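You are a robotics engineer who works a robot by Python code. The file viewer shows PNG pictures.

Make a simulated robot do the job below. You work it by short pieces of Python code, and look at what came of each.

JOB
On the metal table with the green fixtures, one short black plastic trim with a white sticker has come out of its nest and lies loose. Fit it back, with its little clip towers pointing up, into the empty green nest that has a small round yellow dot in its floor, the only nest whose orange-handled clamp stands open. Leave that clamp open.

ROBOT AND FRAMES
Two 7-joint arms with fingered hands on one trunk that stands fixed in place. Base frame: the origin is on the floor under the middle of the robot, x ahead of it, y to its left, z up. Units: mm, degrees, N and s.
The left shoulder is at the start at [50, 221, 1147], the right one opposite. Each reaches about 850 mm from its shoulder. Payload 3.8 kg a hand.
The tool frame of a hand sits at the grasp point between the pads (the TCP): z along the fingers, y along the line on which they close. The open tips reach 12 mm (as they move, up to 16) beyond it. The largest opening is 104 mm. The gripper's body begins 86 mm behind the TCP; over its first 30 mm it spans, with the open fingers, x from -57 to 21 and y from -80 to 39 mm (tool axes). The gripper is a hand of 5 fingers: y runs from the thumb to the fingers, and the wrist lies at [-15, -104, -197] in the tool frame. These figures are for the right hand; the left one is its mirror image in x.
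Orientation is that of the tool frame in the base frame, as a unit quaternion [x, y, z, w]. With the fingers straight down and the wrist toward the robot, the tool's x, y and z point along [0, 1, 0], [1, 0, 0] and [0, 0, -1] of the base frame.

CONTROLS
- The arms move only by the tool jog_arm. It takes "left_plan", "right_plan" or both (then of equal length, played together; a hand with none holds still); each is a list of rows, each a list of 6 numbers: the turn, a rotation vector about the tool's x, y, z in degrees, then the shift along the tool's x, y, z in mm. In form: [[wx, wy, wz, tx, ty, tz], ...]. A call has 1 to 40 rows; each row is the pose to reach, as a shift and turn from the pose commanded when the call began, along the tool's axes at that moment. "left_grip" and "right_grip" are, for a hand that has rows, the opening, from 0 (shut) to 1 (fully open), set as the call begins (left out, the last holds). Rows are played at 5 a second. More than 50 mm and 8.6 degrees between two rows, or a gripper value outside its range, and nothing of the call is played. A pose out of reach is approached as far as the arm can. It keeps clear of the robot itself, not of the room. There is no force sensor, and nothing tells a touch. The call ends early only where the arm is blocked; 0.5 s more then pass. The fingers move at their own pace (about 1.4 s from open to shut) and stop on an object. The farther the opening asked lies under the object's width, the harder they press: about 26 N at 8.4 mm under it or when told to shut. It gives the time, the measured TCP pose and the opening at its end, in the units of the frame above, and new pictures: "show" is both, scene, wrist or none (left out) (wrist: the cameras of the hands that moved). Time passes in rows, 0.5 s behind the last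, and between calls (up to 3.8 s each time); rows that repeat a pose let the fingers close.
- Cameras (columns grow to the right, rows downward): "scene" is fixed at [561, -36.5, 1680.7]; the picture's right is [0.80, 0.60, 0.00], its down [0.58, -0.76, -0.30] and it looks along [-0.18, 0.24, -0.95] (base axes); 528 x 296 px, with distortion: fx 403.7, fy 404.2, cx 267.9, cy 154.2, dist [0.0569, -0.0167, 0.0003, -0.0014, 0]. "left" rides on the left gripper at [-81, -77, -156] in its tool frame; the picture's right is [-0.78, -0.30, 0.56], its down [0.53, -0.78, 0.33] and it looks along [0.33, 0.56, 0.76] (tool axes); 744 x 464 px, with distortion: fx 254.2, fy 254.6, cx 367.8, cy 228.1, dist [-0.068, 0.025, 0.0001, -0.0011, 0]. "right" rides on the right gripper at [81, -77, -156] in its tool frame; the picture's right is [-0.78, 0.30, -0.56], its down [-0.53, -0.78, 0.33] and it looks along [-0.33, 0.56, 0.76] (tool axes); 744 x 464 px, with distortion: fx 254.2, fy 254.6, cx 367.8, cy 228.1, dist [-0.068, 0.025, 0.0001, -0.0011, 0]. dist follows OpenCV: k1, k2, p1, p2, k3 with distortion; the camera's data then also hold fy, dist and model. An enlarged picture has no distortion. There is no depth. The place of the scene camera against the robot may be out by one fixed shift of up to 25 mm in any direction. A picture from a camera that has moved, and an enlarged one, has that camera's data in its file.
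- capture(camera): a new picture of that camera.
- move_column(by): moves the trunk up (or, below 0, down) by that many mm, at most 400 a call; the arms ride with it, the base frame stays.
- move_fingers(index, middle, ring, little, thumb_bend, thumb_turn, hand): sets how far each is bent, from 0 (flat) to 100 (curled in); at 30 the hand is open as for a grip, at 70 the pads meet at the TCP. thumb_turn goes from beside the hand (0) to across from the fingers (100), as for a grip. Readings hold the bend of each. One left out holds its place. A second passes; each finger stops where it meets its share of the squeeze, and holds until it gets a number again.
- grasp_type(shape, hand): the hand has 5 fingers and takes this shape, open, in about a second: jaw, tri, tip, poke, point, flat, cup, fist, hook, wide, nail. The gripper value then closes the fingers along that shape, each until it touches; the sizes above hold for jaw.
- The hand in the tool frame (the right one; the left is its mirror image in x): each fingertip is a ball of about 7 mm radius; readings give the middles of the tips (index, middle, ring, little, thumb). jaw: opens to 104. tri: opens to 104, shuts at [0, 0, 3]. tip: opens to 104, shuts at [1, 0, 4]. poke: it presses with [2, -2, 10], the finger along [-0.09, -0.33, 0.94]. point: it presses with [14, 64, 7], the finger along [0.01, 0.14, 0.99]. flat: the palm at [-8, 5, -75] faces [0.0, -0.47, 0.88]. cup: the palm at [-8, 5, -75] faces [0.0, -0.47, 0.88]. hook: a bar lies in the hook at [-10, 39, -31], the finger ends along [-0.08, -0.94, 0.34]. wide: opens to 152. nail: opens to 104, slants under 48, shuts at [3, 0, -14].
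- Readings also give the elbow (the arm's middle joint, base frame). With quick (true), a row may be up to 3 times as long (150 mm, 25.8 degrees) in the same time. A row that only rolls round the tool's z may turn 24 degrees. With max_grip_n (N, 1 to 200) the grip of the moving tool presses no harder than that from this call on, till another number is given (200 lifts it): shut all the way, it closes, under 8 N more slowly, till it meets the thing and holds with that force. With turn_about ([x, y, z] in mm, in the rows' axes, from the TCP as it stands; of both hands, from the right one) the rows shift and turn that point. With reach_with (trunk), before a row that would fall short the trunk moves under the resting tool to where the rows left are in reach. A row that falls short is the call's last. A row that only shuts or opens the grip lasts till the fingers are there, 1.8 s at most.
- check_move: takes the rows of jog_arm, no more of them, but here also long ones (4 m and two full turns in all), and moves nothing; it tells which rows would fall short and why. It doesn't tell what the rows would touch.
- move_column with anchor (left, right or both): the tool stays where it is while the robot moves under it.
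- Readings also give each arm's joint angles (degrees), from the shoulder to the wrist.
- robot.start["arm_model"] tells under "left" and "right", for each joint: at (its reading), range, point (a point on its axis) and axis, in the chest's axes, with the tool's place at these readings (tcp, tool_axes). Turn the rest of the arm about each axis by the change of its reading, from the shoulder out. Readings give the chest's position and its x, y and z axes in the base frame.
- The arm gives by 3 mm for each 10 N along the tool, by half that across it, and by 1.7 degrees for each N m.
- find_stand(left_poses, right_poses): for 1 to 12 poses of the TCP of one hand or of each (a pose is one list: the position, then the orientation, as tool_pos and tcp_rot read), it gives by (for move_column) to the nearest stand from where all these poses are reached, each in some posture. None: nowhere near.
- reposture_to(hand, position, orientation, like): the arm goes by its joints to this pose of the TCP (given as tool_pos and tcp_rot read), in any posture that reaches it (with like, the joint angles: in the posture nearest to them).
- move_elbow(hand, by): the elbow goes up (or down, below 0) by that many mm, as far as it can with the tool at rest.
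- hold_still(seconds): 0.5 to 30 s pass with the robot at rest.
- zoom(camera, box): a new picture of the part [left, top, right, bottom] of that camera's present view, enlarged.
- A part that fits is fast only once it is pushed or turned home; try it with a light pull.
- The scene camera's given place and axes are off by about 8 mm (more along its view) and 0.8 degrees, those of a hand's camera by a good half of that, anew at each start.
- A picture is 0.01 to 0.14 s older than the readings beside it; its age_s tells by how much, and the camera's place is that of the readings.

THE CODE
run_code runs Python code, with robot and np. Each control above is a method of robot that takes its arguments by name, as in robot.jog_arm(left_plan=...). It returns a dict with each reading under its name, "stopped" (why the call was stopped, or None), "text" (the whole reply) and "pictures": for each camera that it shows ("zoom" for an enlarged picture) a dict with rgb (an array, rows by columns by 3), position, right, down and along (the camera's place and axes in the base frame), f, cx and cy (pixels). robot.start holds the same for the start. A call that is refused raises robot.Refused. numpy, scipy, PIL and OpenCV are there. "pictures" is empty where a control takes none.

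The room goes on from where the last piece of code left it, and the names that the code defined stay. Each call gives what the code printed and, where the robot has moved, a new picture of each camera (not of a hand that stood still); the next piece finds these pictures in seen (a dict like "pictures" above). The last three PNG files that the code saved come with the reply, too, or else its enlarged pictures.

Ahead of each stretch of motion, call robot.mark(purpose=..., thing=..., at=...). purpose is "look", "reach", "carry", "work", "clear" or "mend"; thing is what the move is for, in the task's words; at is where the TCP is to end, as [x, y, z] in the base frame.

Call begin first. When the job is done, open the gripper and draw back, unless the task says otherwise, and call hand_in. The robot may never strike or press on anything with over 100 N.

Request:
begin()

```text
The code runs in /workdir/runs/start0.
time: 0.0
left_tool_pos: [500.3, 325.2, 1154.7]
left_tcp_rot: [0.707, 0.707, 0.0, 0.0]
left_opening: 103.6
left_shape: jaw
left_bend: [30.0, 30.0, 30.0, 30.0, 30.0, 97.0]
left_fingertips: [[-6.0, 57.7, 2.8], [11.3, 58.8, 3.9], [28.2, 60.8, 0.0], [42.6, 57.4, -19.0], [0.1, -59.8, 1.9]]
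left_joint angles: [70.1, 49.1, -13.0, 106.7, 57.1, -114.7, 23.2]
left_elbow: [236.0, 436.6, 1081.4]
right_tool_pos: [424.2, -68.6, 1133.0]
right_tcp_rot: [0.707, 0.707, -0.001, 0.0]
right_opening: 103.8
right_shape: jaw
right_bend: [30.0, 30.0, 30.0, 30.0, 30.0, 97.0]
right_fingertips: [[6.6, 58.1, 2.3], [-11.4, 58.3, 4.9], [-28.0, 59.2, 0.0], [-43.7, 56.7, -19.6], [-0.5, -60.1, 1.8]]
right_joint angles: [96.9, 33.9, -54.1, 121.7, 67.9, -115.2, 72.9]
right_elbow: [305.7, -366.0, 1156.2]
trunk travel left (down, up): [-225.0, 231.0]
chest position: [11.3, -0.4, 1152.2]
chest axes: [[0.99, 0.0, -0.1411], [0.0, 1.0, -0.0001], [0.1411, 0.0001, 0.99]]
at 0 s; pictures: scene, right, left
```

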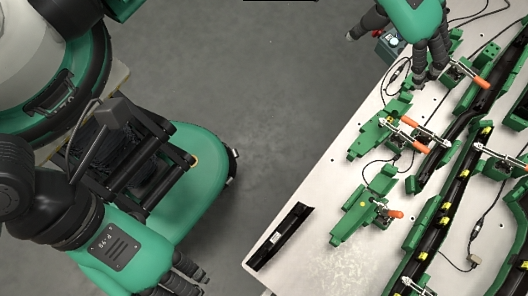

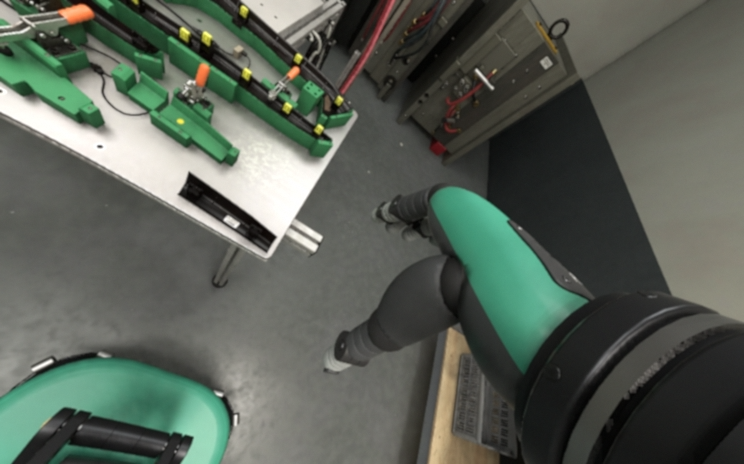

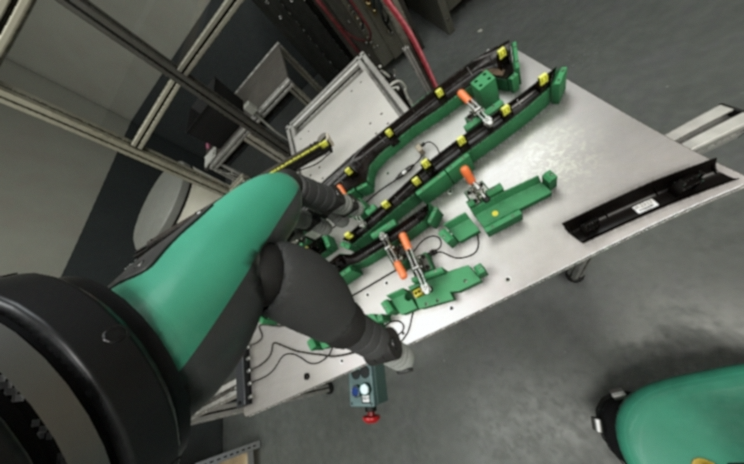

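```python
import numpy as np, cv2
from PIL import Image
S=robot.start
print(S.keys())
for k,v in S['pictures'].items():
    print(k,{a:(b if a!='rgb' else b.shape) for a,b in v.items()})
print(S['arm_model'])
Z={}
Z['s1']=robot.zoom(camera='scene',box=[230,186,330,286])['pictures']['zoom']
Z['s2']=robot.zoom(camera='scene',box=[320,155,420,255])['pictures']['zoom']
Z['r1']=robot.zoom(camera='right',box=[165,150,295,270])['pictures']['zoom']
for k,v in Z.items():
    print(k,{a:(b if a!='rgb' else b.shape) for a,b in v.items()})
```

```text
dict_keys(['stopped', 'text', 'time', 'left_tool_pos', 'left_tcp_rot', 'left_opening', 'left_shape', 'left_bend', 'left_fingertips', 'left_joint angles', 'left_elbow', 'right_tool_pos', 'right_tcp_rot', 'right_opening', 'right_shape', 'right_bend', 'right_fingertips', 'right_joint angles', 'right_elbow', 'trunk travel left (down, up)', 'chest position', 'chest axes', 'pictures', 'arm_model'])
scene {'position': array([ 561. ,  -36.5, 1680.7]), 'right': array([0.7973, 0.6036, 0.    ]), 'down': array([ 0.5765, -0.7614, -0.2966]), 'along': array([-0.179 ,  0.2365, -0.955 ]), 'f': 403.7, 'cx': 267.9, 'cy': 154.2, 'fy': 404.2, 'dist': array([ 0.0569, -0.0167,  0.0003, -0.0014,  0.    ]), 'model': 'radial', 'age_s': 0.116, 'rgb': (296, 528, 3)}
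right {'position': array([ 348.6,   11.9, 1290.2]), 'right': array([ 0.2961, -0.7762,  0.5567]), 'down': array([-0.7776, -0.5343, -0.3314]), 'along': array([ 0.5546, -0.3348, -0.7617]), 'f': 254.2, 'cx': 367.8, 'cy': 228.1, 'fy': 254.6, 'dist': array([-0.068 ,  0.025 ,  0.0001, -0.0011,  0.    ]), 'model': 'radial', 'age_s': 0.101, 'rgb': (464, 744, 3)}
left {'position': array([ 421.9,  244.1, 1309.6]), 'right': array([-0.2958, -0.7773, -0.5553]), 'down': array([-0.7778,  0.5334, -0.3324]), 'along': array([ 0.5545,  0.3336, -0.7624]), 'f': 254.2, 'cx': 367.8, 'cy': 228.1, 'fy': 254.6, 'dist': array([-0.068 ,  0.025 ,  0.0001, -0.0011,  0.    ]), 'model': 'radial', 'age_s': 0.101, 'rgb': (464, 744, 3)}
{'left': {'at': [70.09, 49.15, -13.0, 106.68, 57.09, -114.65, 23.23], 'range': [[-66.0, 170.0], [-23.0, 147.0], [-147.0, 147.0], [2.0, 144.0], [-164.0, 164.0], [-115.0, 115.0], [-172.0, 172.0]], 'point': [[39.7, 152.0, 0.2], [39.7, 221.0, 0.2], [93.6, 287.3, -19.3], [233.8, 437.6, -39.4], [286.3, 420.2, 54.6], [351.9, 340.3, 252.2], [390.9, 340.3, 213.4]], 'axis': [[0.0, -1.0, -0.0001], [0.3403, -0.0001, 0.9403], [-0.6151, -0.7564, 0.2226], [0.6165, -0.6373, -0.4624], [-0.2943, 0.3581, -0.8861], [-0.2782, -0.9191, -0.2791], [-0.7082, 0.0, 0.706]], 'slides': [False, False, False, False, False, False, False], 'tcp': [483.1, 325.3, 71.7], 'tool_axes': [[-0.0002, 1.0, -0.0003], [0.99, 0.0003, 0.1408], [0.1408, -0.0002, -0.99]]}, 'right': {'at': [96.9, 33.86, -54.06, 121.75, 67.88, -115.17, 72.86], 'range': [[-66.0, 170.0], [-23.0, 147.0], [-147.0, 147.0], [2.0, 144.0], [-164.0, 164.0], [-115.0, 115.0], [-172.0, 172.0]], 'point': [[39.7, -152.2, 0.2], [39.7, -221.2, 0.2], [111.9, -270.0, 9.0], [291.6, -364.0, 48.2], [306.3, -276.7, 112.0], [281.1, -83.9, 221.1], [320.0, -83.8, 182.3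]], 'axis': [[0.0, -1.0, -0.0001], [0.1204, 0.0001, -0.9927], [0.8244, -0.5571, 0.1], [-0.4221, -0.4874, 0.7644], [-0.1131, 0.8649, 0.4891], [0.6744, -0.2946, 0.677], [0.7085, 0.0, -0.7057]], 'slides': [False, False, False, False, False, False, False], 'tcp': [412.3, -68.8, 40.5], 'tool_axes': [[0.0, 1.0, 0.0], [0.99, 0.0, 0.1411], [0.1411, 0.0, -0.99]]}}
s1 {'position': array([ 561. ,  -36.5, 1680.7]), 'right': array([0.7973, 0.6036, 0.    ]), 'down': array([ 0.5765, -0.7614, -0.2966]), 'along': array([-0.179 ,  0.2365, -0.955 ]), 'f': 1205.9, 'cx': 227.8, 'cy': -94.8, 'age_s': 0.116, 'rgb': (296, 528, 3)}
s2 {'position': array([ 561. ,  -36.5, 1680.7]), 'right': array([0.7973, 0.6036, 0.    ]), 'down': array([ 0.5765, -0.7614, -0.2966]), 'along': array([-0.179 ,  0.2365, -0.955 ]), 'f': 1201.8, 'cx': -38.3, 'cy': -2.4, 'age_s': 0.116, 'rgb': (296, 528, 3)}
r1 {'position': array([ 348.6,   11.9, 1290.2]), 'right': array([ 0.2961, -0.7762,  0.5567]), 'down': array([-0.7776, -0.5343, -0.3314]), 'along': array([ 0.5546, -0.3348, -0.7617]), 'f': 944.9, 'cx': 898.6, 'cy': 300.7, 'age_s': 0.101, 'rgb': (462, 744, 3)}
at 0 s; pictures: 002_zoom.png, 003_zoom.png, 004_zoom.png
```

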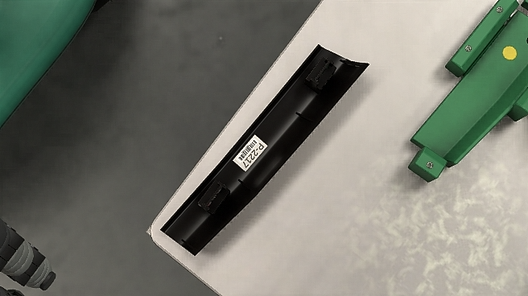

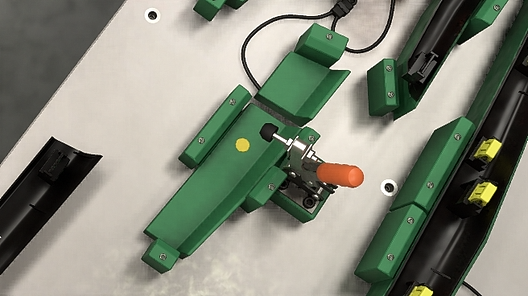

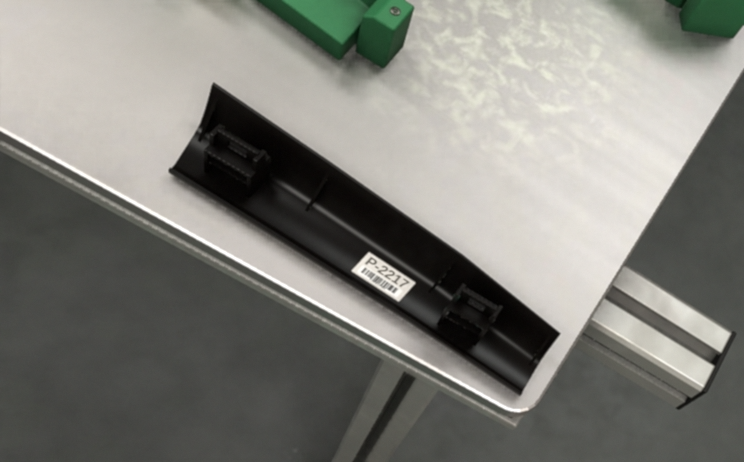

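```python
Z['r2']=robot.zoom(camera='right',box=[105,50,255,175])['pictures']['zoom']
Z['l1']=robot.zoom(camera='left',box=[430,155,570,255])['pictures']['zoom']
Z['l2']=robot.zoom(camera='left',box=[555,140,743,257])['pictures']['zoom']
```

```text
at 0 s; pictures: 005_zoom.png, 006_zoom.png, 007_zoom.png
```

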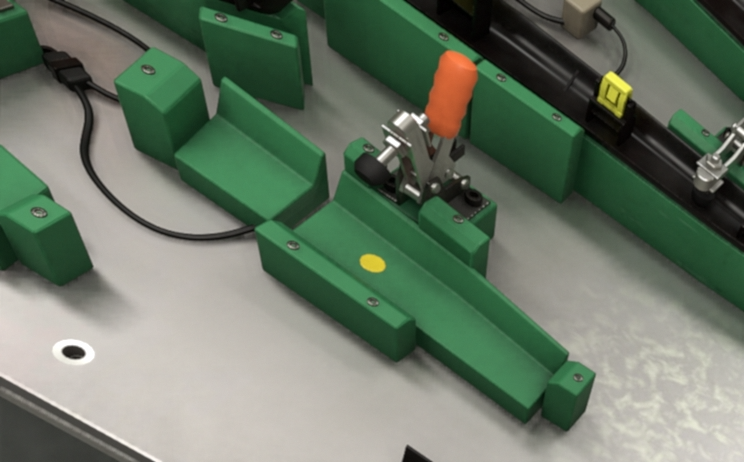

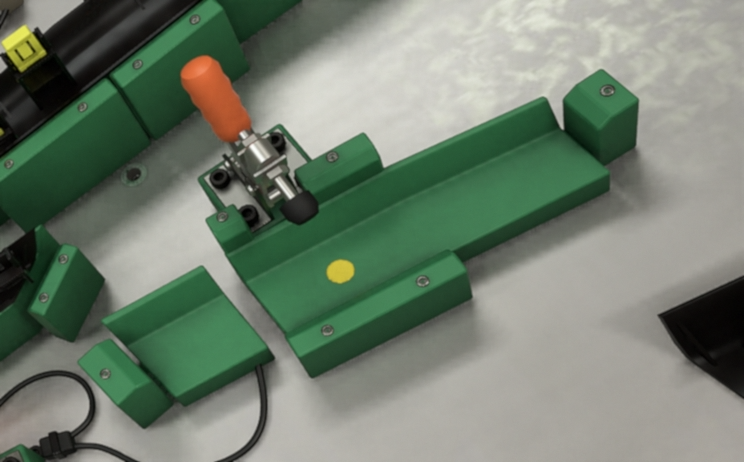

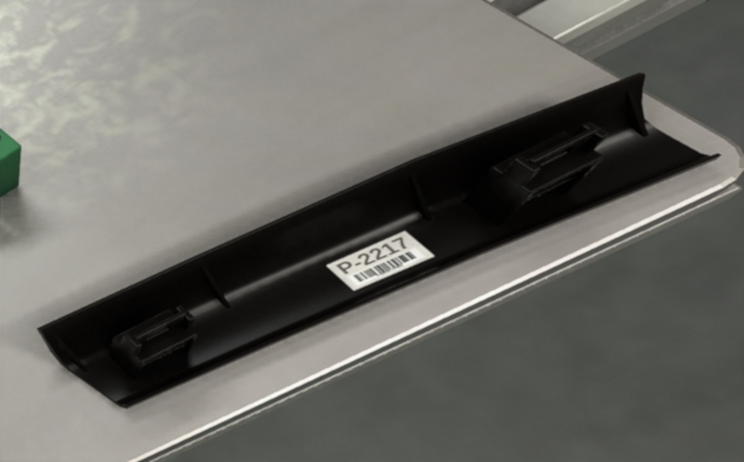

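```python
def zm(name,cam,cx,cy,k=6):
    W,H=(528,296) if cam=='scene' else (744,464)
    w,h=W/k,H/k
    l=min(max(cx-w/2,0),W-w); t=min(max(cy-h/2,0),H-h)
    Z[name]=robot.zoom(camera=cam,box=[int(round(l)),int(round(t)),int(round(l+w)),int(round(t+h))])['pictures']['zoom']
    return Z[name]
def save(name,fn=None,gamma=1.0,scale=1):
    im=Z[name]['rgb'].astype(float)/255
    im=(im**gamma*255).astype(np.uint8)
    if scale!=1: im=cv2.resize(im,None,fx=scale,fy=scale,interpolation=cv2.INTER_CUBIC)
    Image.fromarray(im).save(fn or f'{name}.png')
zm('s3','scene',293,219); zm('s4','scene',268,252); zm('r3','right',228,212)
save('s3',gamma=0.5,scale=2); save('s4',gamma=0.5,scale=2); save('r3',gamma=0.5,scale=1.5)
```

```text
at 0 s; pictures: s3.png, s4.png, r3.png
```

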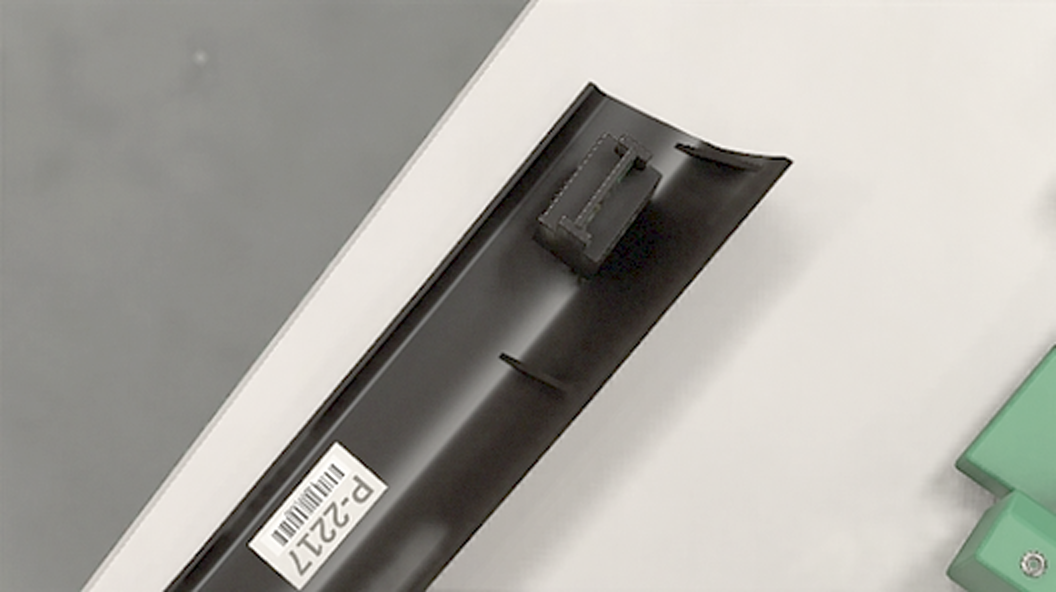

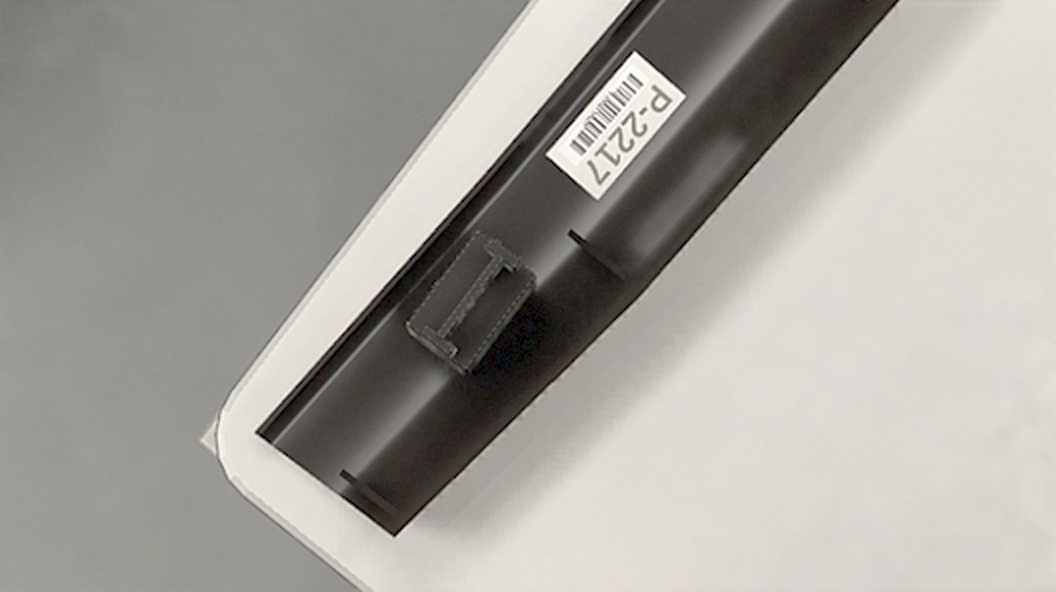

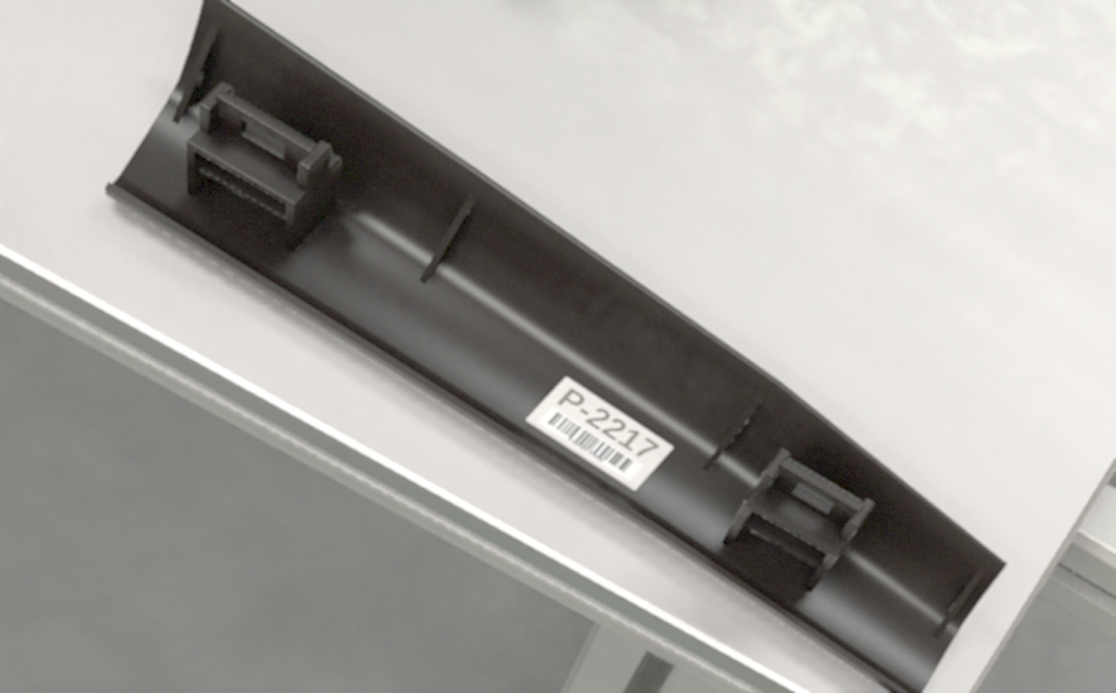

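```python
zm('s5','scene',372,190); zm('s6','scene',355,222); zm('r4','right',180,118)
save('s5',gamma=0.7,scale=2); save('s6',gamma=0.7,scale=2); save('r4',gamma=0.7,scale=1.5)
```

```text
at 0 s; pictures: s5.png, s6.png, r4.png
```

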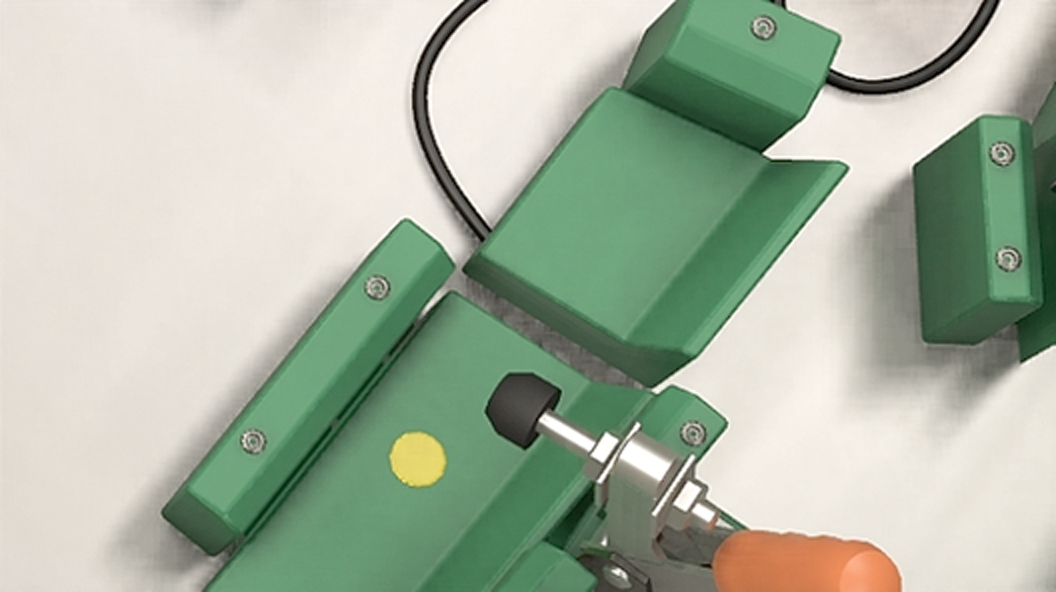

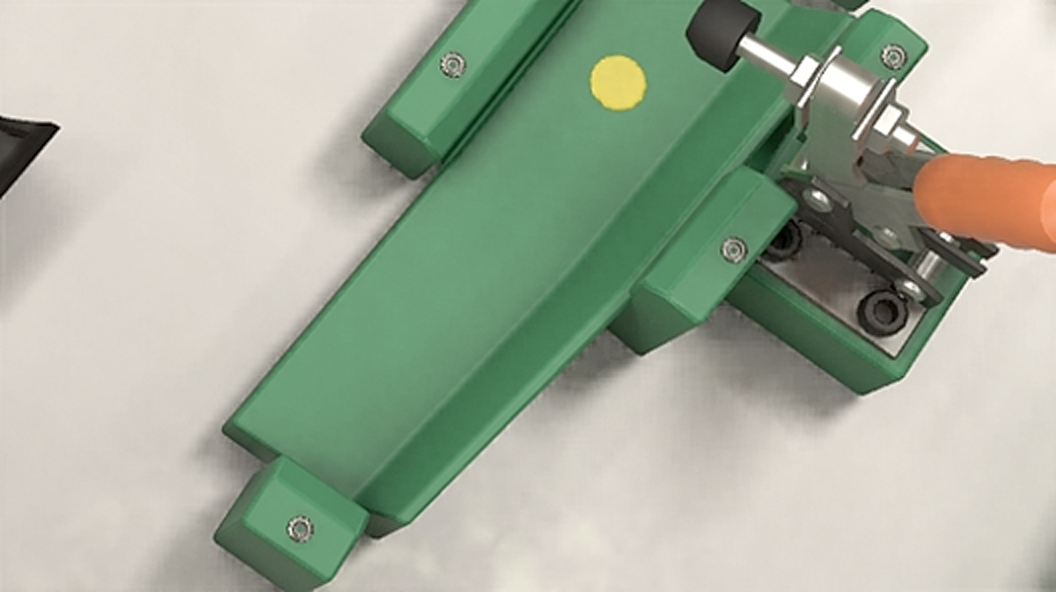

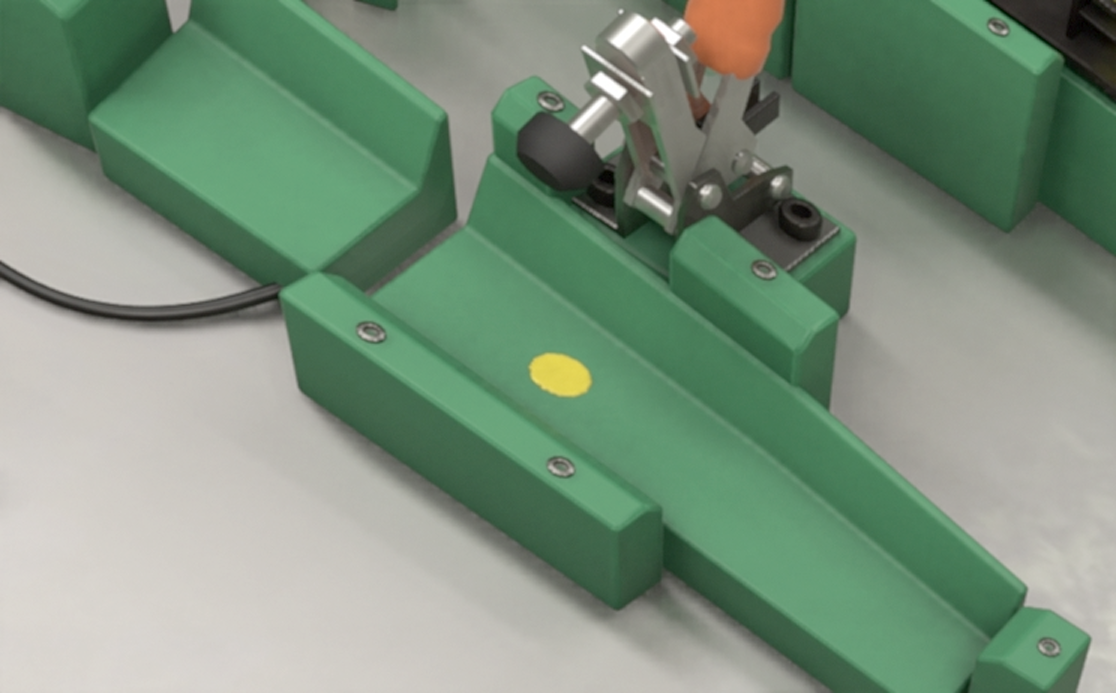

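```python
zm('l3','left',500,207); zm('l4','left',620,212); zm('l5','left',682,190)
save('l3',gamma=0.7,scale=1.5); save('l4',gamma=0.5,scale=1.5); save('l5',gamma=0.5,scale=1.5)
```

```text
at 0 s; pictures: l3.png, l4.png, l5.png
```

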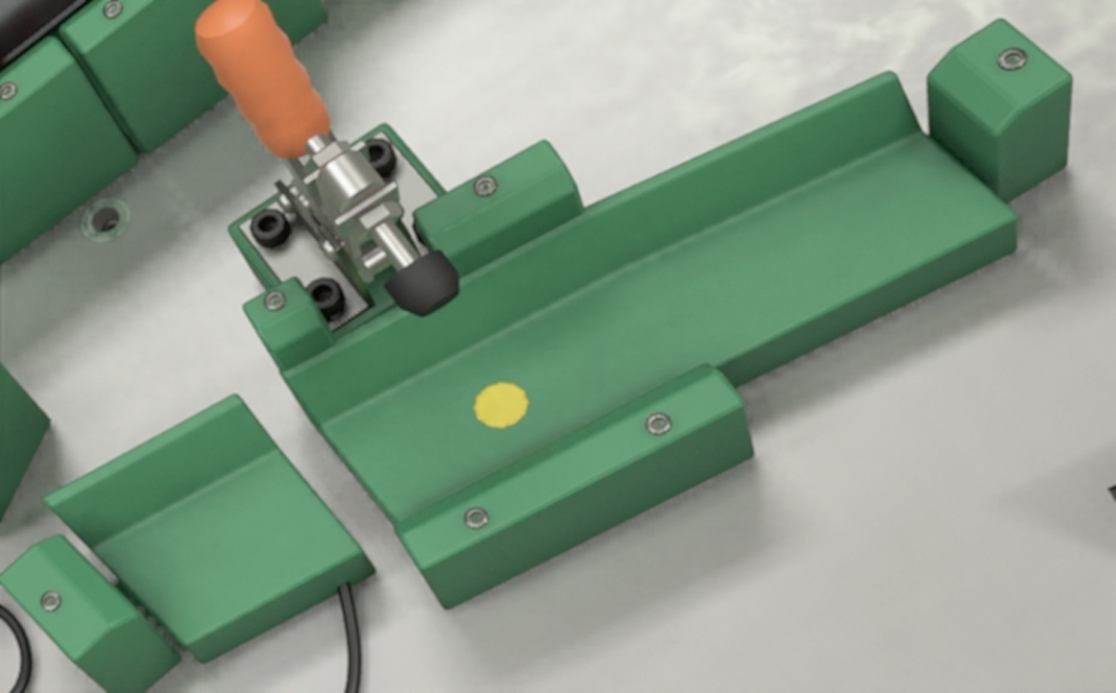

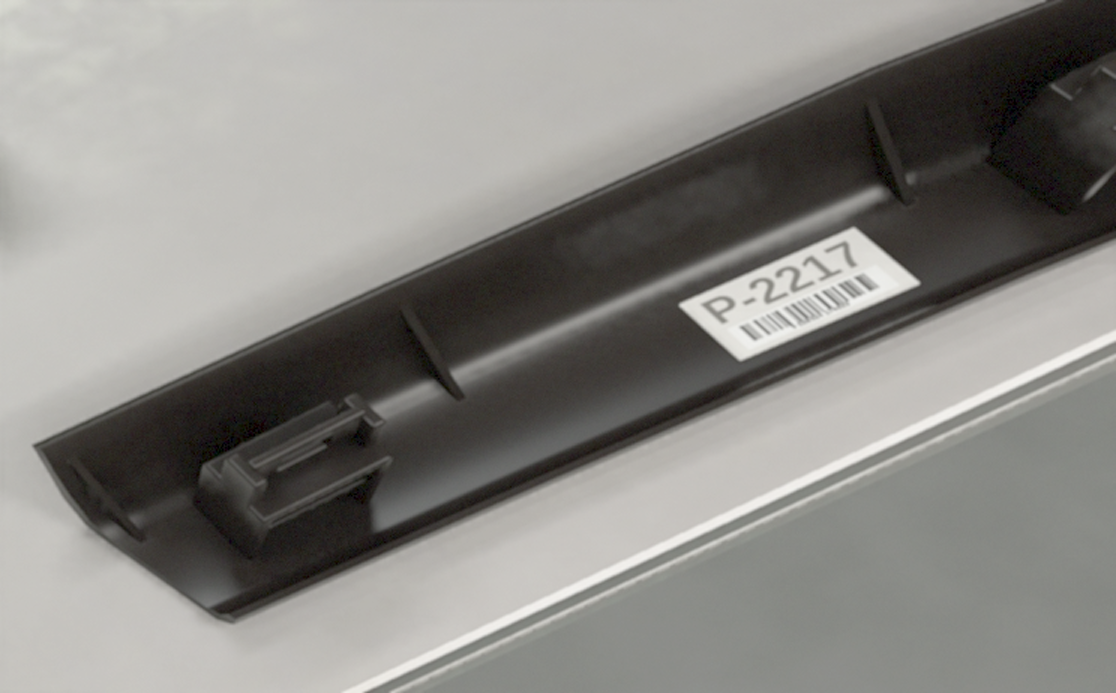

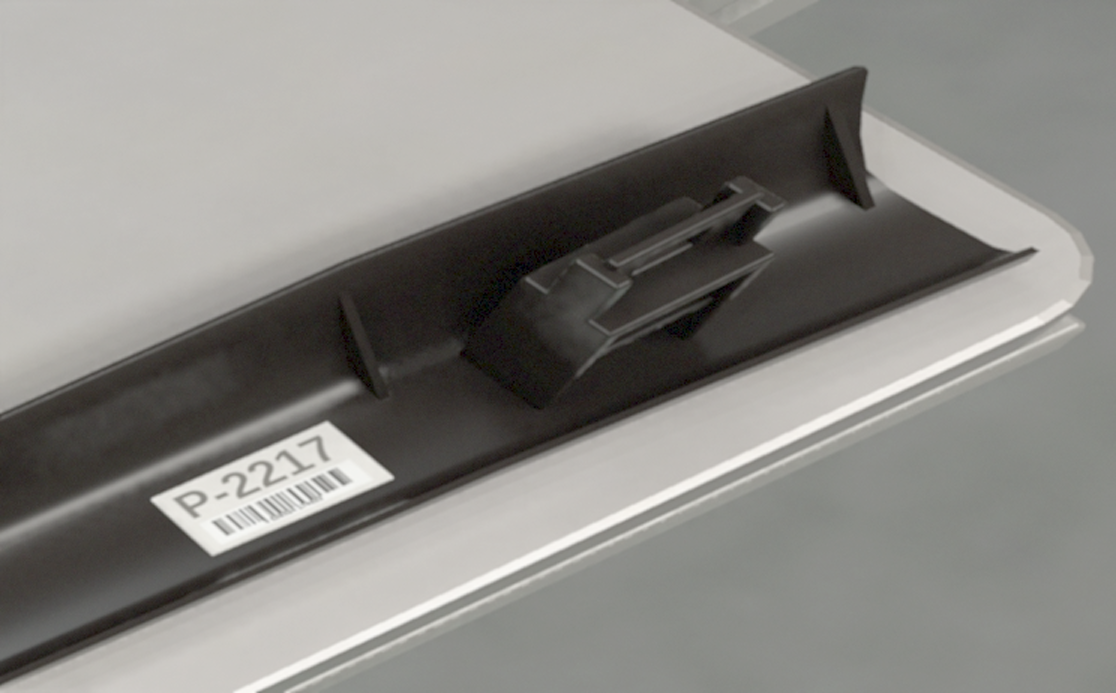

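```python
from scipy.spatial.transform import Rotation as Rot
from scipy.optimize import least_squares
np.set_printoptions(precision=1,suppress=True,linewidth=150)
SC={k:1 for k in Z}; SC.update({k:2 for k in ['s3','s4','s5','s6']}); SC.update({k:1.5 for k in ['r3','r4','l3','l4','l5']})
OBS={
'dot':dict(s5=(417,459),s6=(618,82),r4=(560,374),l3=(501,405)),
'sA':dict(s5=(376,288),r4=(371,332),l3=(476,518)),
'sB':dict(s5=(253,441),s6=(453,65),r4=(561,466),l3=(658,424)),
'sC':dict(s5=(692,433),s6=(893,57),r4=(550,100),l3=(274,300)),
'sD':dict(s6=(733,249),r4=(763,269),l3=(485,186)),
'sE':dict(s6=(300,529),s3=(1033,564),r4=(1048,647),l3=(1012,59)),
'sF':dict(s5=(763,27),r2=(148,69),l3=(51,601)),
'K1':dict(s3=(388,487),s4=(686,96),r3=(567,376),l4=(679,304),l5=(151,498)),
'K2':dict(s3=(300,590),s4=(598,199),r3=(673,447),l4=(855,227),l5=(328,421)),
'K3':dict(s3=(248,544),s4=(546,153),r3=(635,490),l4=(921,283),l5=(394,478)),
'K4':dict(s3=(337,442),s4=(635,51),r3=(526,419),l4=(741,361),l5=(214,556)),
'T1':dict(s3=(792,160),r1=(214,83),l4=(35,446)),
'T2':dict(s3=(590,83),r3=(108,189),l4=(231,621)),
'T3':dict(s4=(395,537),r3=(1004,565),l5=(862,68)),
'T4':dict(s4=(256,432),r1=(521,393),l5=(1035,251)),
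'sG':dict(s5=(1001,153),r2=(221,18),l1=(44,298)),
'sH':dict(s5=(1008,259),r2=(277,35),l1=(63,259)),
'h1':dict(s2=(152,15),r2=(73,351)),
'h2':dict(s2=(390,187),l3=(105,219)),
}
CAMOF=lambda n:{'s':'scene','r':'right','l':'left'}[n[0]]
COR={c:np.zeros(6) for c in ['scene','right','left']}   # in camera axes: shift, rotvec(deg)
def camRT(p,cor):
    R=np.array([p['right'],p['down'],p['along']]).T
    u,s,vt=np.linalg.svd(R); R=u@vt
    return R@Rot.from_rotvec(np.radians(cor[3:])).as_matrix(), np.array(p['position'])+R@cor[:3]
def proj(n,X,cor=None):
    p=Z[n]; R,t=camRT(p,(cor or COR)[CAMOF(n)])
    q=(np.atleast_2d(X)-t)@R
    x,y=q[:,0]/q[:,2],q[:,1]/q[:,2]
    if 'dist' in p and p['dist'] is not None:
        k1,k2,p1,p2,k3=p['dist']; r2=x*x+y*y; d=1+k1*r2+k2*r2**2+k3*r2**3
        x,y=x*d+2*p1*x*y+p2*(r2+2*x*x), y*d+p1*(r2+2*y*y)+2*p2*x*y
    uv=np.stack([p['f']*x+p['cx'],p.get('fy',p['f'])*y+p['cy']],1)
    uv=(uv+0.5)*SC.get(n,1)-0.5
    return uv if np.ndim(X)>1 else uv[0]
def ray(n,uv,cor=None):
    p=Z[n]; R,t=camRT(p,(cor or COR)[CAMOF(n)])
    u=(np.array(uv,float)+0.5)/SC.get(n,1)-0.5
    if 'dist' in p and p['dist'] is not None:
        K=np.array([[p['f'],0,p['cx']],[0,p.get('fy',p['f']),p['cy']],[0,0,1]])
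        xy=cv2.undistortPoints(u.reshape(1,1,2),K,np.array(p['dist'])).ravel()
    else: xy=(u-[p['cx'],p['cy']])/p['f']
    d=R@np.array([xy[0],xy[1],1]); return t,d/np.linalg.norm(d)
def tri(o,cor=None):
    A=np.zeros((3,3));b=np.zeros(3);rs=[]
    for n,uv in o.items():
        t,d=ray(n,uv,cor); M=np.eye(3)-np.outer(d,d); A+=M;b+=M@t; rs.append((M,t))
    X=np.linalg.solve(A,b); return X,np.array([np.linalg.norm(M@(X-t)) for M,t in rs])
def onz(n,uv,z):
    t,d=ray(n,uv); return t+d*(z-t[2])/d[2]
for k,o in OBS.items(): print(k,*tri(o))
def BA():
    global COR,P
    names=list(OBS); X0=np.array([tri(OBS[k])[0] for k in names])
    def f(x):
        cor={c:x[6*i:6*i+6] for i,c in enumerate(['scene','right','left'])}
        X=x[18:].reshape(-1,3); r=[]
        for k,Xk in zip(names,X):
            for n,uv in OBS[k].items(): r+=list((proj(n,Xk,cor)-uv)/SC.get(n,1)/0.8)
        r+=list(cor['scene']/[14,14,16,.5,.5,.5])+list(cor['right']/[2.5,2.5,3,.3,.3,.3])+list(cor['left']/[2.5,2.5,3,.3,.3,.3])
        return np.array(r)
    s=least_squares(f,np.r_[np.zeros(18),X0.ravel()],loss='soft_l1')
    COR={c:s.x[6*i:6*i+6] for i,c in enumerate(['scene','right','left'])}
    P=dict(zip(names,s.x[18:].reshape(-1,3)))
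    print({c:np.round(v,2).tolist() for c,v in COR.items()},np.sqrt(np.mean(s.fun**2)))
BA()
for k,o in OBS.items(): print(k,P[k],tri(o)[1])
```

```text
dot [623.  203.5 860.1] [ 5.   5.1 10.1  3.7]
sA [597.8 221.  876.9] [7.6 7.5 3.5]
sB [597.9 185.3 873.4] [ 5.   5.2 10.2  3.8]
sC [655.4 227.2 887.5] [ 5.   5.2 10.1  3. ]
sD [649.5 184.9 891.2] [7.6 8.2 2.8]
sE [620.8 104.4 880.3] [ 5.   5.2 11.3  3.1]
sF [625.4 297.1 884.4] [7.3 6.9 3.8]
K1 [526.9  53.3 851.4] [ 5.5  5.3 11.7  3.3  3.3]
K2 [525.4  30.6 851.5] [ 5.5  5.2 12.   3.3  3.2]
K3 [513.8  31.4 851.8] [ 5.5  5.3 11.9  3.3  3.2]
K4 [515.3  54.1 851.6] [ 5.6  5.5 11.7  3.5  3.5]
T1 [548.4 138.4 871.8] [7.8 8.  3.7]
T2 [512.6 131.5 857.2] [8.  7.9 3.8]
T3 [531.4 -30.4 871.2] [ 8.  10.3  4.3]
T4 [503.  -30.9 857.7] [ 8.  10.1  4. ]
sG [670.4 303.5 882.6] [7.2 7.  3.5]
sH [681.3 288.5 882.5] [7.2 7.1 3.1]
h1 [519.8 246.5 854.3] [6.7 6.7]
h2 [727.5 245.2 830. ] [0.1 0.1]
{'scene': [2.48, -20.63, 18.16, -0.4, -0.03, -0.19], 'right': [1.62, 0.27, -3.18, -0.03, -0.07, -0.25], 'left': [0.45, 0.05, 5.51, 0.08, -0.26, 0.73]} 0.4807527265413154
dot [613.  208.8 874.1] [0.  0.1 0.  0.1]
sA [590.7 225.3 886.5] [0.1 0.1 0.1]
sB [588.8 191.4 886.4] [0.1 0.1 0.  0. ]
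sC [643.7 231.4 902.2] [0.1 0.2 0.1 0.1]
sD [640.2 189.8 902. ] [0.1 0.  0. ]
sE [610.8 113.1 893.2] [0.1 0.1 0.1 0. ]
sF [617.  298.6 895.9] [0. 0. 0.]
K1 [521.2  63.8 861.1] [0.1 0.1 0.  0.1 0.1]
K2 [519.7  41.7 861. ] [0.1 0.2 0.1 0.  0.1]
K3 [508.6  42.4 860.9] [0.1 0.2 0.1 0.1 0.1]
K4 [510.   64.5 861. ] [0.1 0.1 0.1 0.1 0.1]
T1 [543.  144.9 878.9] [0.2 0.1 0.1]
T2 [508.4 138.4 862.5] [0.1 0.1 0.1]
T3 [525.8 -20.4 878.2] [0.3 0.2 0.3]
T4 [498.4 -21.  863.5] [0.2 0.1 0.2]
sG [660.  304.3 895.3] [0.1 0.1 0.1]
sH [670.4 289.6 895.3] [0.1 0.2 0.1]
h1 [513.2 251.3 859.5] [0.1 0.1]
h2 [708.8 248.8 859. ] [0.3 0.3]
at 0 s; pictures: none, as the robot has not moved
```

```python
def TR(r,h):
    return Rot.from_quat(r[h+'_tcp_rot']).as_matrix(), np.array(r[h+'_tool_pos'],float)
def tips(r,h):
    R,t=TR(r,h); return np.array(r[h+'_fingertips'])@R.T+t
def draw(name,pts,fn=None,gamma=0.7,rad=None,lines=None,labels=None):
    sc=SC.get(name,1)
    im=Z[name]['rgb'].astype(float)/255
    im=(im**gamma*255).astype(np.uint8)
    if sc!=1: im=cv2.resize(im,None,fx=sc,fy=sc,interpolation=cv2.INTER_CUBIC)
    im=np.ascontiguousarray(im)
    for i,X in enumerate(pts):
        uv=proj(name,np.array(X,float))
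        if not np.all(np.abs(uv)<1e4): continue
        c=tuple(int(round(v*16)) for v in uv)
        cv2.circle(im,c,32,(255,0,0),-1,cv2.LINE_AA,4)
        if rad:
            R,t=camRT(Z[name],COR[CAMOF(name)])
            d=np.array(X)-t; d/=np.linalg.norm(d); a=np.cross(d,[1,0.3,0.2]); a/=np.linalg.norm(a); b=np.cross(d,a)
            th=np.linspace(0,2*np.pi,40); C=X+rad*(np.outer(np.cos(th),a)+np.outer(np.sin(th),b))
            cv2.polylines(im,[np.round(proj(name,C)*16).astype(np.int32)],True,(255,0,0),1,cv2.LINE_AA,4)
        if labels: cv2.putText(im,labels[i],(int(uv[0])+4,int(uv[1])-4),0,0.45,(0,0,255),1,cv2.LINE_AA)
    for L in lines or []:
        cv2.polylines(im,[np.round(proj(name,np.array(L,float))*16).astype(np.int32)],False,(255,0,255),1,cv2.LINE_AA,4)
    Image.fromarray(im).save(fn or name+'.png')
zm('s7','scene',390,55,k=3.5); zm('s8','scene',180,275); zm('r5','right',375,285,k=2.2)
SC.update(s7=2,s8=2,r5=1.5)
draw('s7',tips(S,'left'),rad=7); draw('s8',tips(S,'right'),rad=7); draw('r5',tips(S,'right'),rad=7)
```

```text
at 0 s; pictures: s7.png, s8.png, r5.png
```

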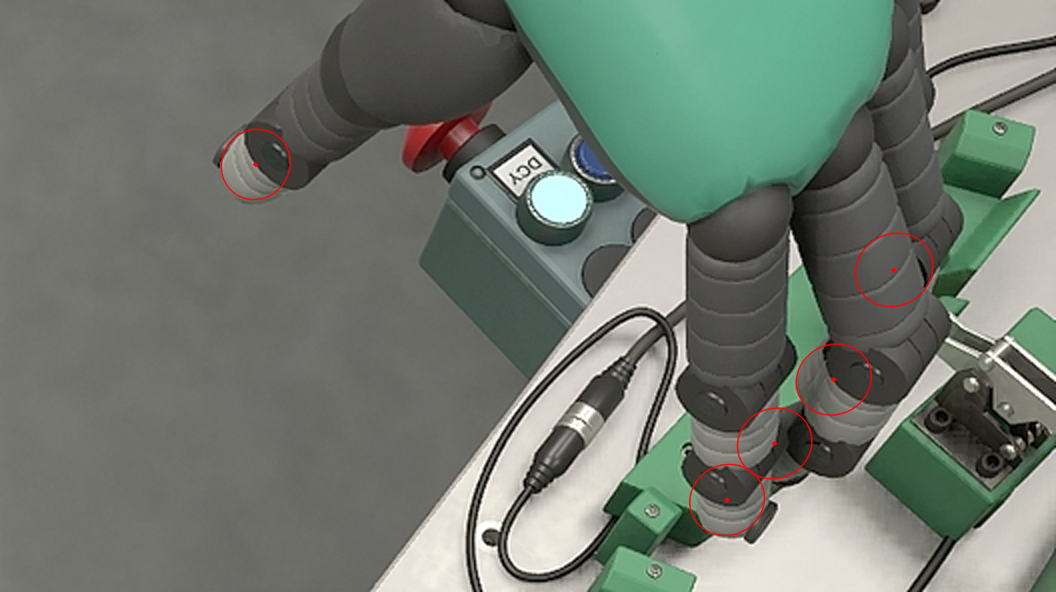

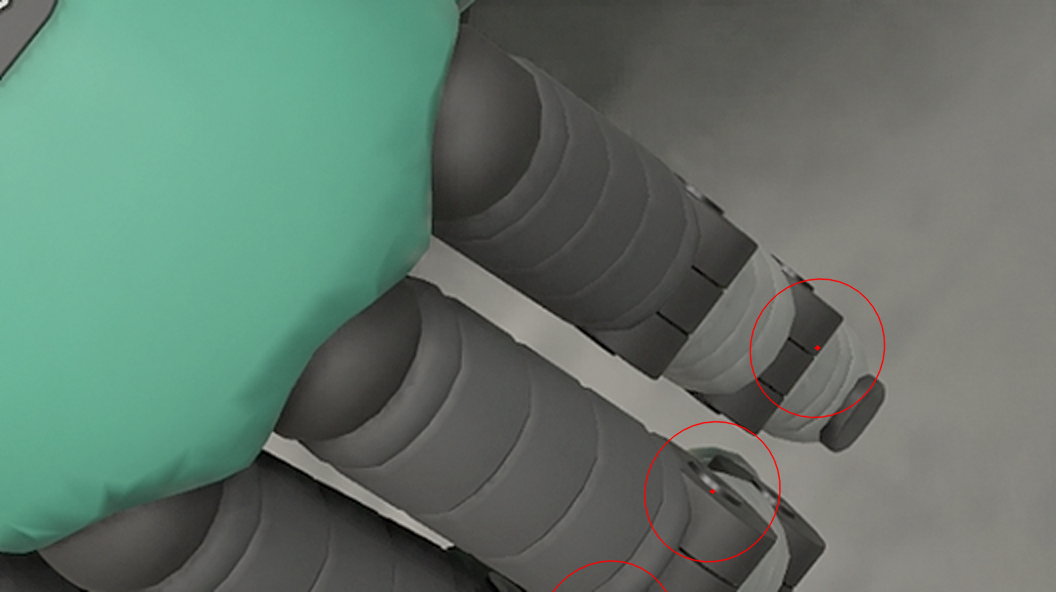

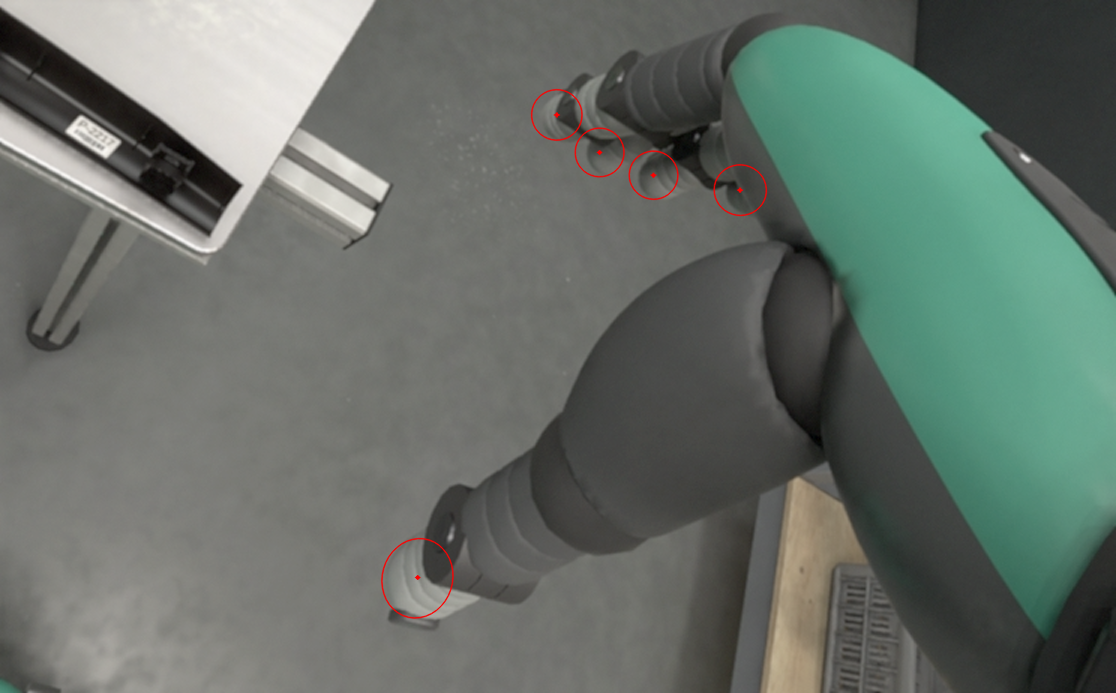

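```python
G={
'b1_near_lo':dict(s6=(226,425),l3=(1017,216),r2=(528,402)),
'b1_crease_lo':dict(s6=(357,497),l3=(922,134),r4=(990,640)),
'b1_top_lo':dict(s6=(408,522),l3=(891,72),r4=(1026,590)),
'b1_crease_hi':dict(s5=(591,383),l3=(324,430),r4=(468,227)),
'b1_top_hi':dict(s5=(655,392),l3=(284,374),r4=(492,156)),
'b2_near_lo':dict(s5=(472,256),l3=(366,556),r4=(312,268)),
'b2_crease_lo':dict(s5=(625,341),l3=(279,453),r4=(417,189)),
'b2_top_lo':dict(s5=(694,355),l3=(237,395),r4=(444,113)),
'b2_top_hi':dict(s5=(848,165),l3=(45,499),r2=(224,78)),
'b2_crease_hi':dict(s5=(770,160),l3=(95,547),r4=(190,22)),
'b2_near_hi':dict(s5=(614,88),l3=(190,648),r4=(91,118)),
'E_cham_far':dict(l3=(929,78),r4=(1025,607)),
'E_cham_near':dict(l3=(997,134),r4=(976,660),s6=(281,456)),
'E_back_far':dict(l3=(1002,19),r4=(1090,637),s6=(333,580)),
'E_back_near':dict(l3=(1071,76),s6=(247,526)),
'E_foot_near':dict(l3=(1067,165),s6=(213,538)),
'F_cham_near':dict(s5=(668,50),r2=(164,121)),
'F_cham_far':dict(s5=(808,114),r2=(202,80),l3=(63,536)),
'F_back_far':dict(s5=(840,38),r2=(157,46),l3=(30,545)),
'A_in_lo':dict(r4=(661,508),l3=(712,364),s5=(238,535)),
'A_in_hi':dict(r4=(322,272),l3=(396,527),s5=(454,266)),
'A_out_lo':dict(r4=(618,530),l3=(742,402),s5=(185,488)),
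'A_out_hi':dict(r4=(280,291),l3=(418,567),s5=(406,219)),
'A_foot_lo':dict(r4=(618,609),l3=(753,455),s5=(162,513)),
'D_in_lo':dict(r4=(795,350),l3=(573,183),s6=(640,287)),
'D_in_hi':dict(r4=(674,245),l3=(437,250),s6=(738,168)),
'D_out_lo':dict(r4=(837,316),l3=(545,141),s6=(700,323)),
'pad':dict(s5=(522,408),r4=(560,152),l3=(422,284)),
'handle':dict(s5=(870,580),r2=(457,62),l3=(225,22)),
'nut':dict(s5=(604,455),r4=(615,92),l3=(378,215)),
'barrel':dict(s5=(652,465),r4=(632,35),l3=(347,175)),
'tw1_hi':dict(s3=(636,147),r3=(214,97),l4=(243,470)),
'tw1_lo':dict(s3=(574,230),r3=(315,155),l4=(365,410)),
'tw2_hi':dict(s4=(503,257),r3=(774,463),l5=(603,270)),
'tw2_lo':dict(s4=(440,340),r3=(857,517),l5=(755,193)),
'tw1_deck_near_hi':dict(s3=(607,133),r3=(190,143),l4=(265,521)),
'tw1_deck_near_lo':dict(s3=(540,218),r3=(292,202),l4=(388,460)),
'tw2_deck_near_hi':dict(s4=(478,231),r3=(745,505),l5=(609,336)),
'tw2_deck_near_lo':dict(s4=(408,324),r3=(832,560),l5=(772,256)),
'kink':dict(s4=(640,297),r3=(775,378),l5=(350,259)),
'rib1':dict(s3=(502,356),r3=(424,280),l4=(461,398)),
'rib2':dict(s4=(571,233),r3=(707,467),l5=(384,396)),
'rib0':dict(s3=(678,146),r3=(177,120),l4=(142,540)),
'rib3':dict(s4=(342,473),r3=(938,634),l5=(870,207)),
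}
for k,o in G.items():
    X,e=tri(o); P[k]=X; print(k,X,e)
```

```text
b1_near_lo [593.5 124.  876.3] [1.7 1.1 1.5]
b1_crease_lo [616.3 125.9 874.9] [0.5 0.7 0.3]
b1_top_lo [624.3 125.3 885.7] [0.5 0.3 0.2]
b1_crease_hi [629.  237.5 873.3] [0.2 0.6 0.5]
b1_top_hi [637.  237.9 886.8] [0.5 0.2 0.3]
b2_near_lo [601.1 244.3 874.5] [0.9 1.1 1. ]
b2_crease_lo [629.7 247.  873.4] [0.1 0.5 0.4]
b2_top_lo [638.6 247.4 886.9] [0.2 0.2 0.1]
b2_top_hi [641.9 290.4 886.4] [0.3 0.3 0.3]
b2_crease_hi [632.4 288.  874. ] [0.2 0.2 0.2]
b2_near_hi [604.  283.  872.5] [0.6 1.  0.4]
E_cham_far [618.3 122.3 888.6] [0.3 0.3]
E_cham_near [602.3 121.6 888.5] [0.2 0.3 0.1]
E_back_far [619.2 109.5 892. ] [0.5 0.1 0.6]
E_back_near [603.8 108.5 891.1] [0.3 0.3]
E_foot_near [602.9 108.8 859.2] [0. 0.]
F_cham_near [607.8 289.2 884.1] [1. 1.]
F_cham_far [631.2 291.2 890.3] [1.3 0.6 0.9]
F_back_far [625.6 298.5 904.1] [3.1 2.3 3. ]
A_in_lo [595.4 177.8 882.3] [0.1 0.4 0.4]
A_in_hi [598.5 237.9 882.8] [1.3 0.5 0.9]
A_out_lo [584.5 178.4 885.6] [0.2 0.3 0.2]
A_out_hi [588.3 238.5 885.5] [0.2 0.2 0.2]
A_foot_lo [584.9 178.8 859.5] [0.2 0.1 0.1]
D_in_lo [632.4 177.4 897.7] [0.7 0.6 0.7]
D_in_hi [634.5 202.4 899.8] [0.2 0.9 0.9]
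D_out_lo [642.5 176.9 900.2] [0.  0.2 0.2]
pad [617.5 210.9 926.1] [0.2 0.2 0.2]
handle [670.3 212.4 951.8] [0.6 0.5 0.6]
nut [630.7 210.4 932.1] [0.2 0.2 0.2]
barrel [636.3 211.1 940.6] [0.3 0.3 0.3]
tw1_hi [521.7 129.3 889.4] [0.  0.3 0.4]
tw1_lo [521.6 112.3 889.8] [0.1 0.2 0.1]
tw2_hi [514.2  23.8 893. ] [0.4 0.7 0.3]
tw2_lo [513.9   7.2 892.6] [0.3 0.9 0.7]
tw1_deck_near_hi [516.  129.7 880.2] [0.3 0.1 0.2]
tw1_deck_near_lo [515.8 112.1 880.6] [0.2 0.2 0.1]
tw2_deck_near_hi [508.3  24.5 883.3] [0.2 0.3 0.3]
tw2_deck_near_lo [508.1   6.5 882.7] [0.2 0.7 0.6]
kink [534.4  32.8 879.8] [0.6 0.8 0.4]
rib1 [523.5  92.6 860.9] [0.  0.1 0.1]
rib2 [519.5  34.8 860.9] [0.  0.1 0.1]
rib0 [526.2 139.1 861. ] [0.  0.1 0.1]
rib3 [513.1 -17.7 860.7] [0.2 0.4 0.3]
at 0 s; pictures: none, as the robot has not moved
```

```python
R0=np.array([[0,1,0],[1,0,0],[0,0,-1]],float).T
def ori(yaw=0,pitch=0,roll=0):
    # yaw about base z, pitch>0: fingers point ahead, roll about base x
    return Rot.from_euler('z',yaw,degrees=True).as_matrix()@Rot.from_euler('y',-pitch,degrees=True).as_matrix()@Rot.from_euler('x',roll,degrees=True).as_matrix()@R0
CMD=list(TR(S,'right'))
def rows_for(poses,base=None):
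    Rc,tc=base or CMD
    return [list(map(float,np.r_[np.degrees(Rot.from_matrix(Rc.T@R).as_rotvec()),Rc.T@(np.array(t)-tc)])) for R,t in poses]
def pose7(R,t): return list(map(float,np.r_[t,Rot.from_matrix(R).as_quat()]))
for yaw,pitch in [(-6,0),(-6,10),(0,0)]:
    Rg=ori(yaw,pitch)
    ps=[(Rg,[519,13,960]),(Rg,[519,13,884]),(Rg,[519,13,925]),(Rg,[570,158,922]),(Rg,[615,158,920]),(Rg,[615,158,898]),(Rg,[615,158,990])]
    print(yaw,pitch,robot.check_move(right_plan=rows_for(ps))['text'])
    print(robot.find_stand(right_poses=[pose7(*p) for p in ps])['text'])
```

```text
-6 0 every row is in reach
right fingertips at the last pose, as now bent (base frame): [[674.0, 158.0, 989.0], [674.0, 141.0, 988.0], [672.0, 124.0, 992.0], [668.0, 109.0, 1011.0], [557.0, 164.0, 990.0]]
by: -100.0
-6 10 every row is in reach
right fingertips at the last pose, as now bent (base frame): [[674.0, 158.0, 999.0], [673.0, 141.0, 998.0], [671.0, 124.0, 1002.0], [664.0, 110.0, 1020.0], [559.0, 164.0, 980.0]]
by: -100.0
0 0 every row is in reach
right fingertips at the last pose, as now bent (base frame): [[674.0, 164.0, 989.0], [675.0, 147.0, 988.0], [675.0, 130.0, 992.0], [673.0, 115.0, 1011.0], [557.0, 158.0, 990.0]]
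by: -100.0
at 0 s; pictures: scene
```

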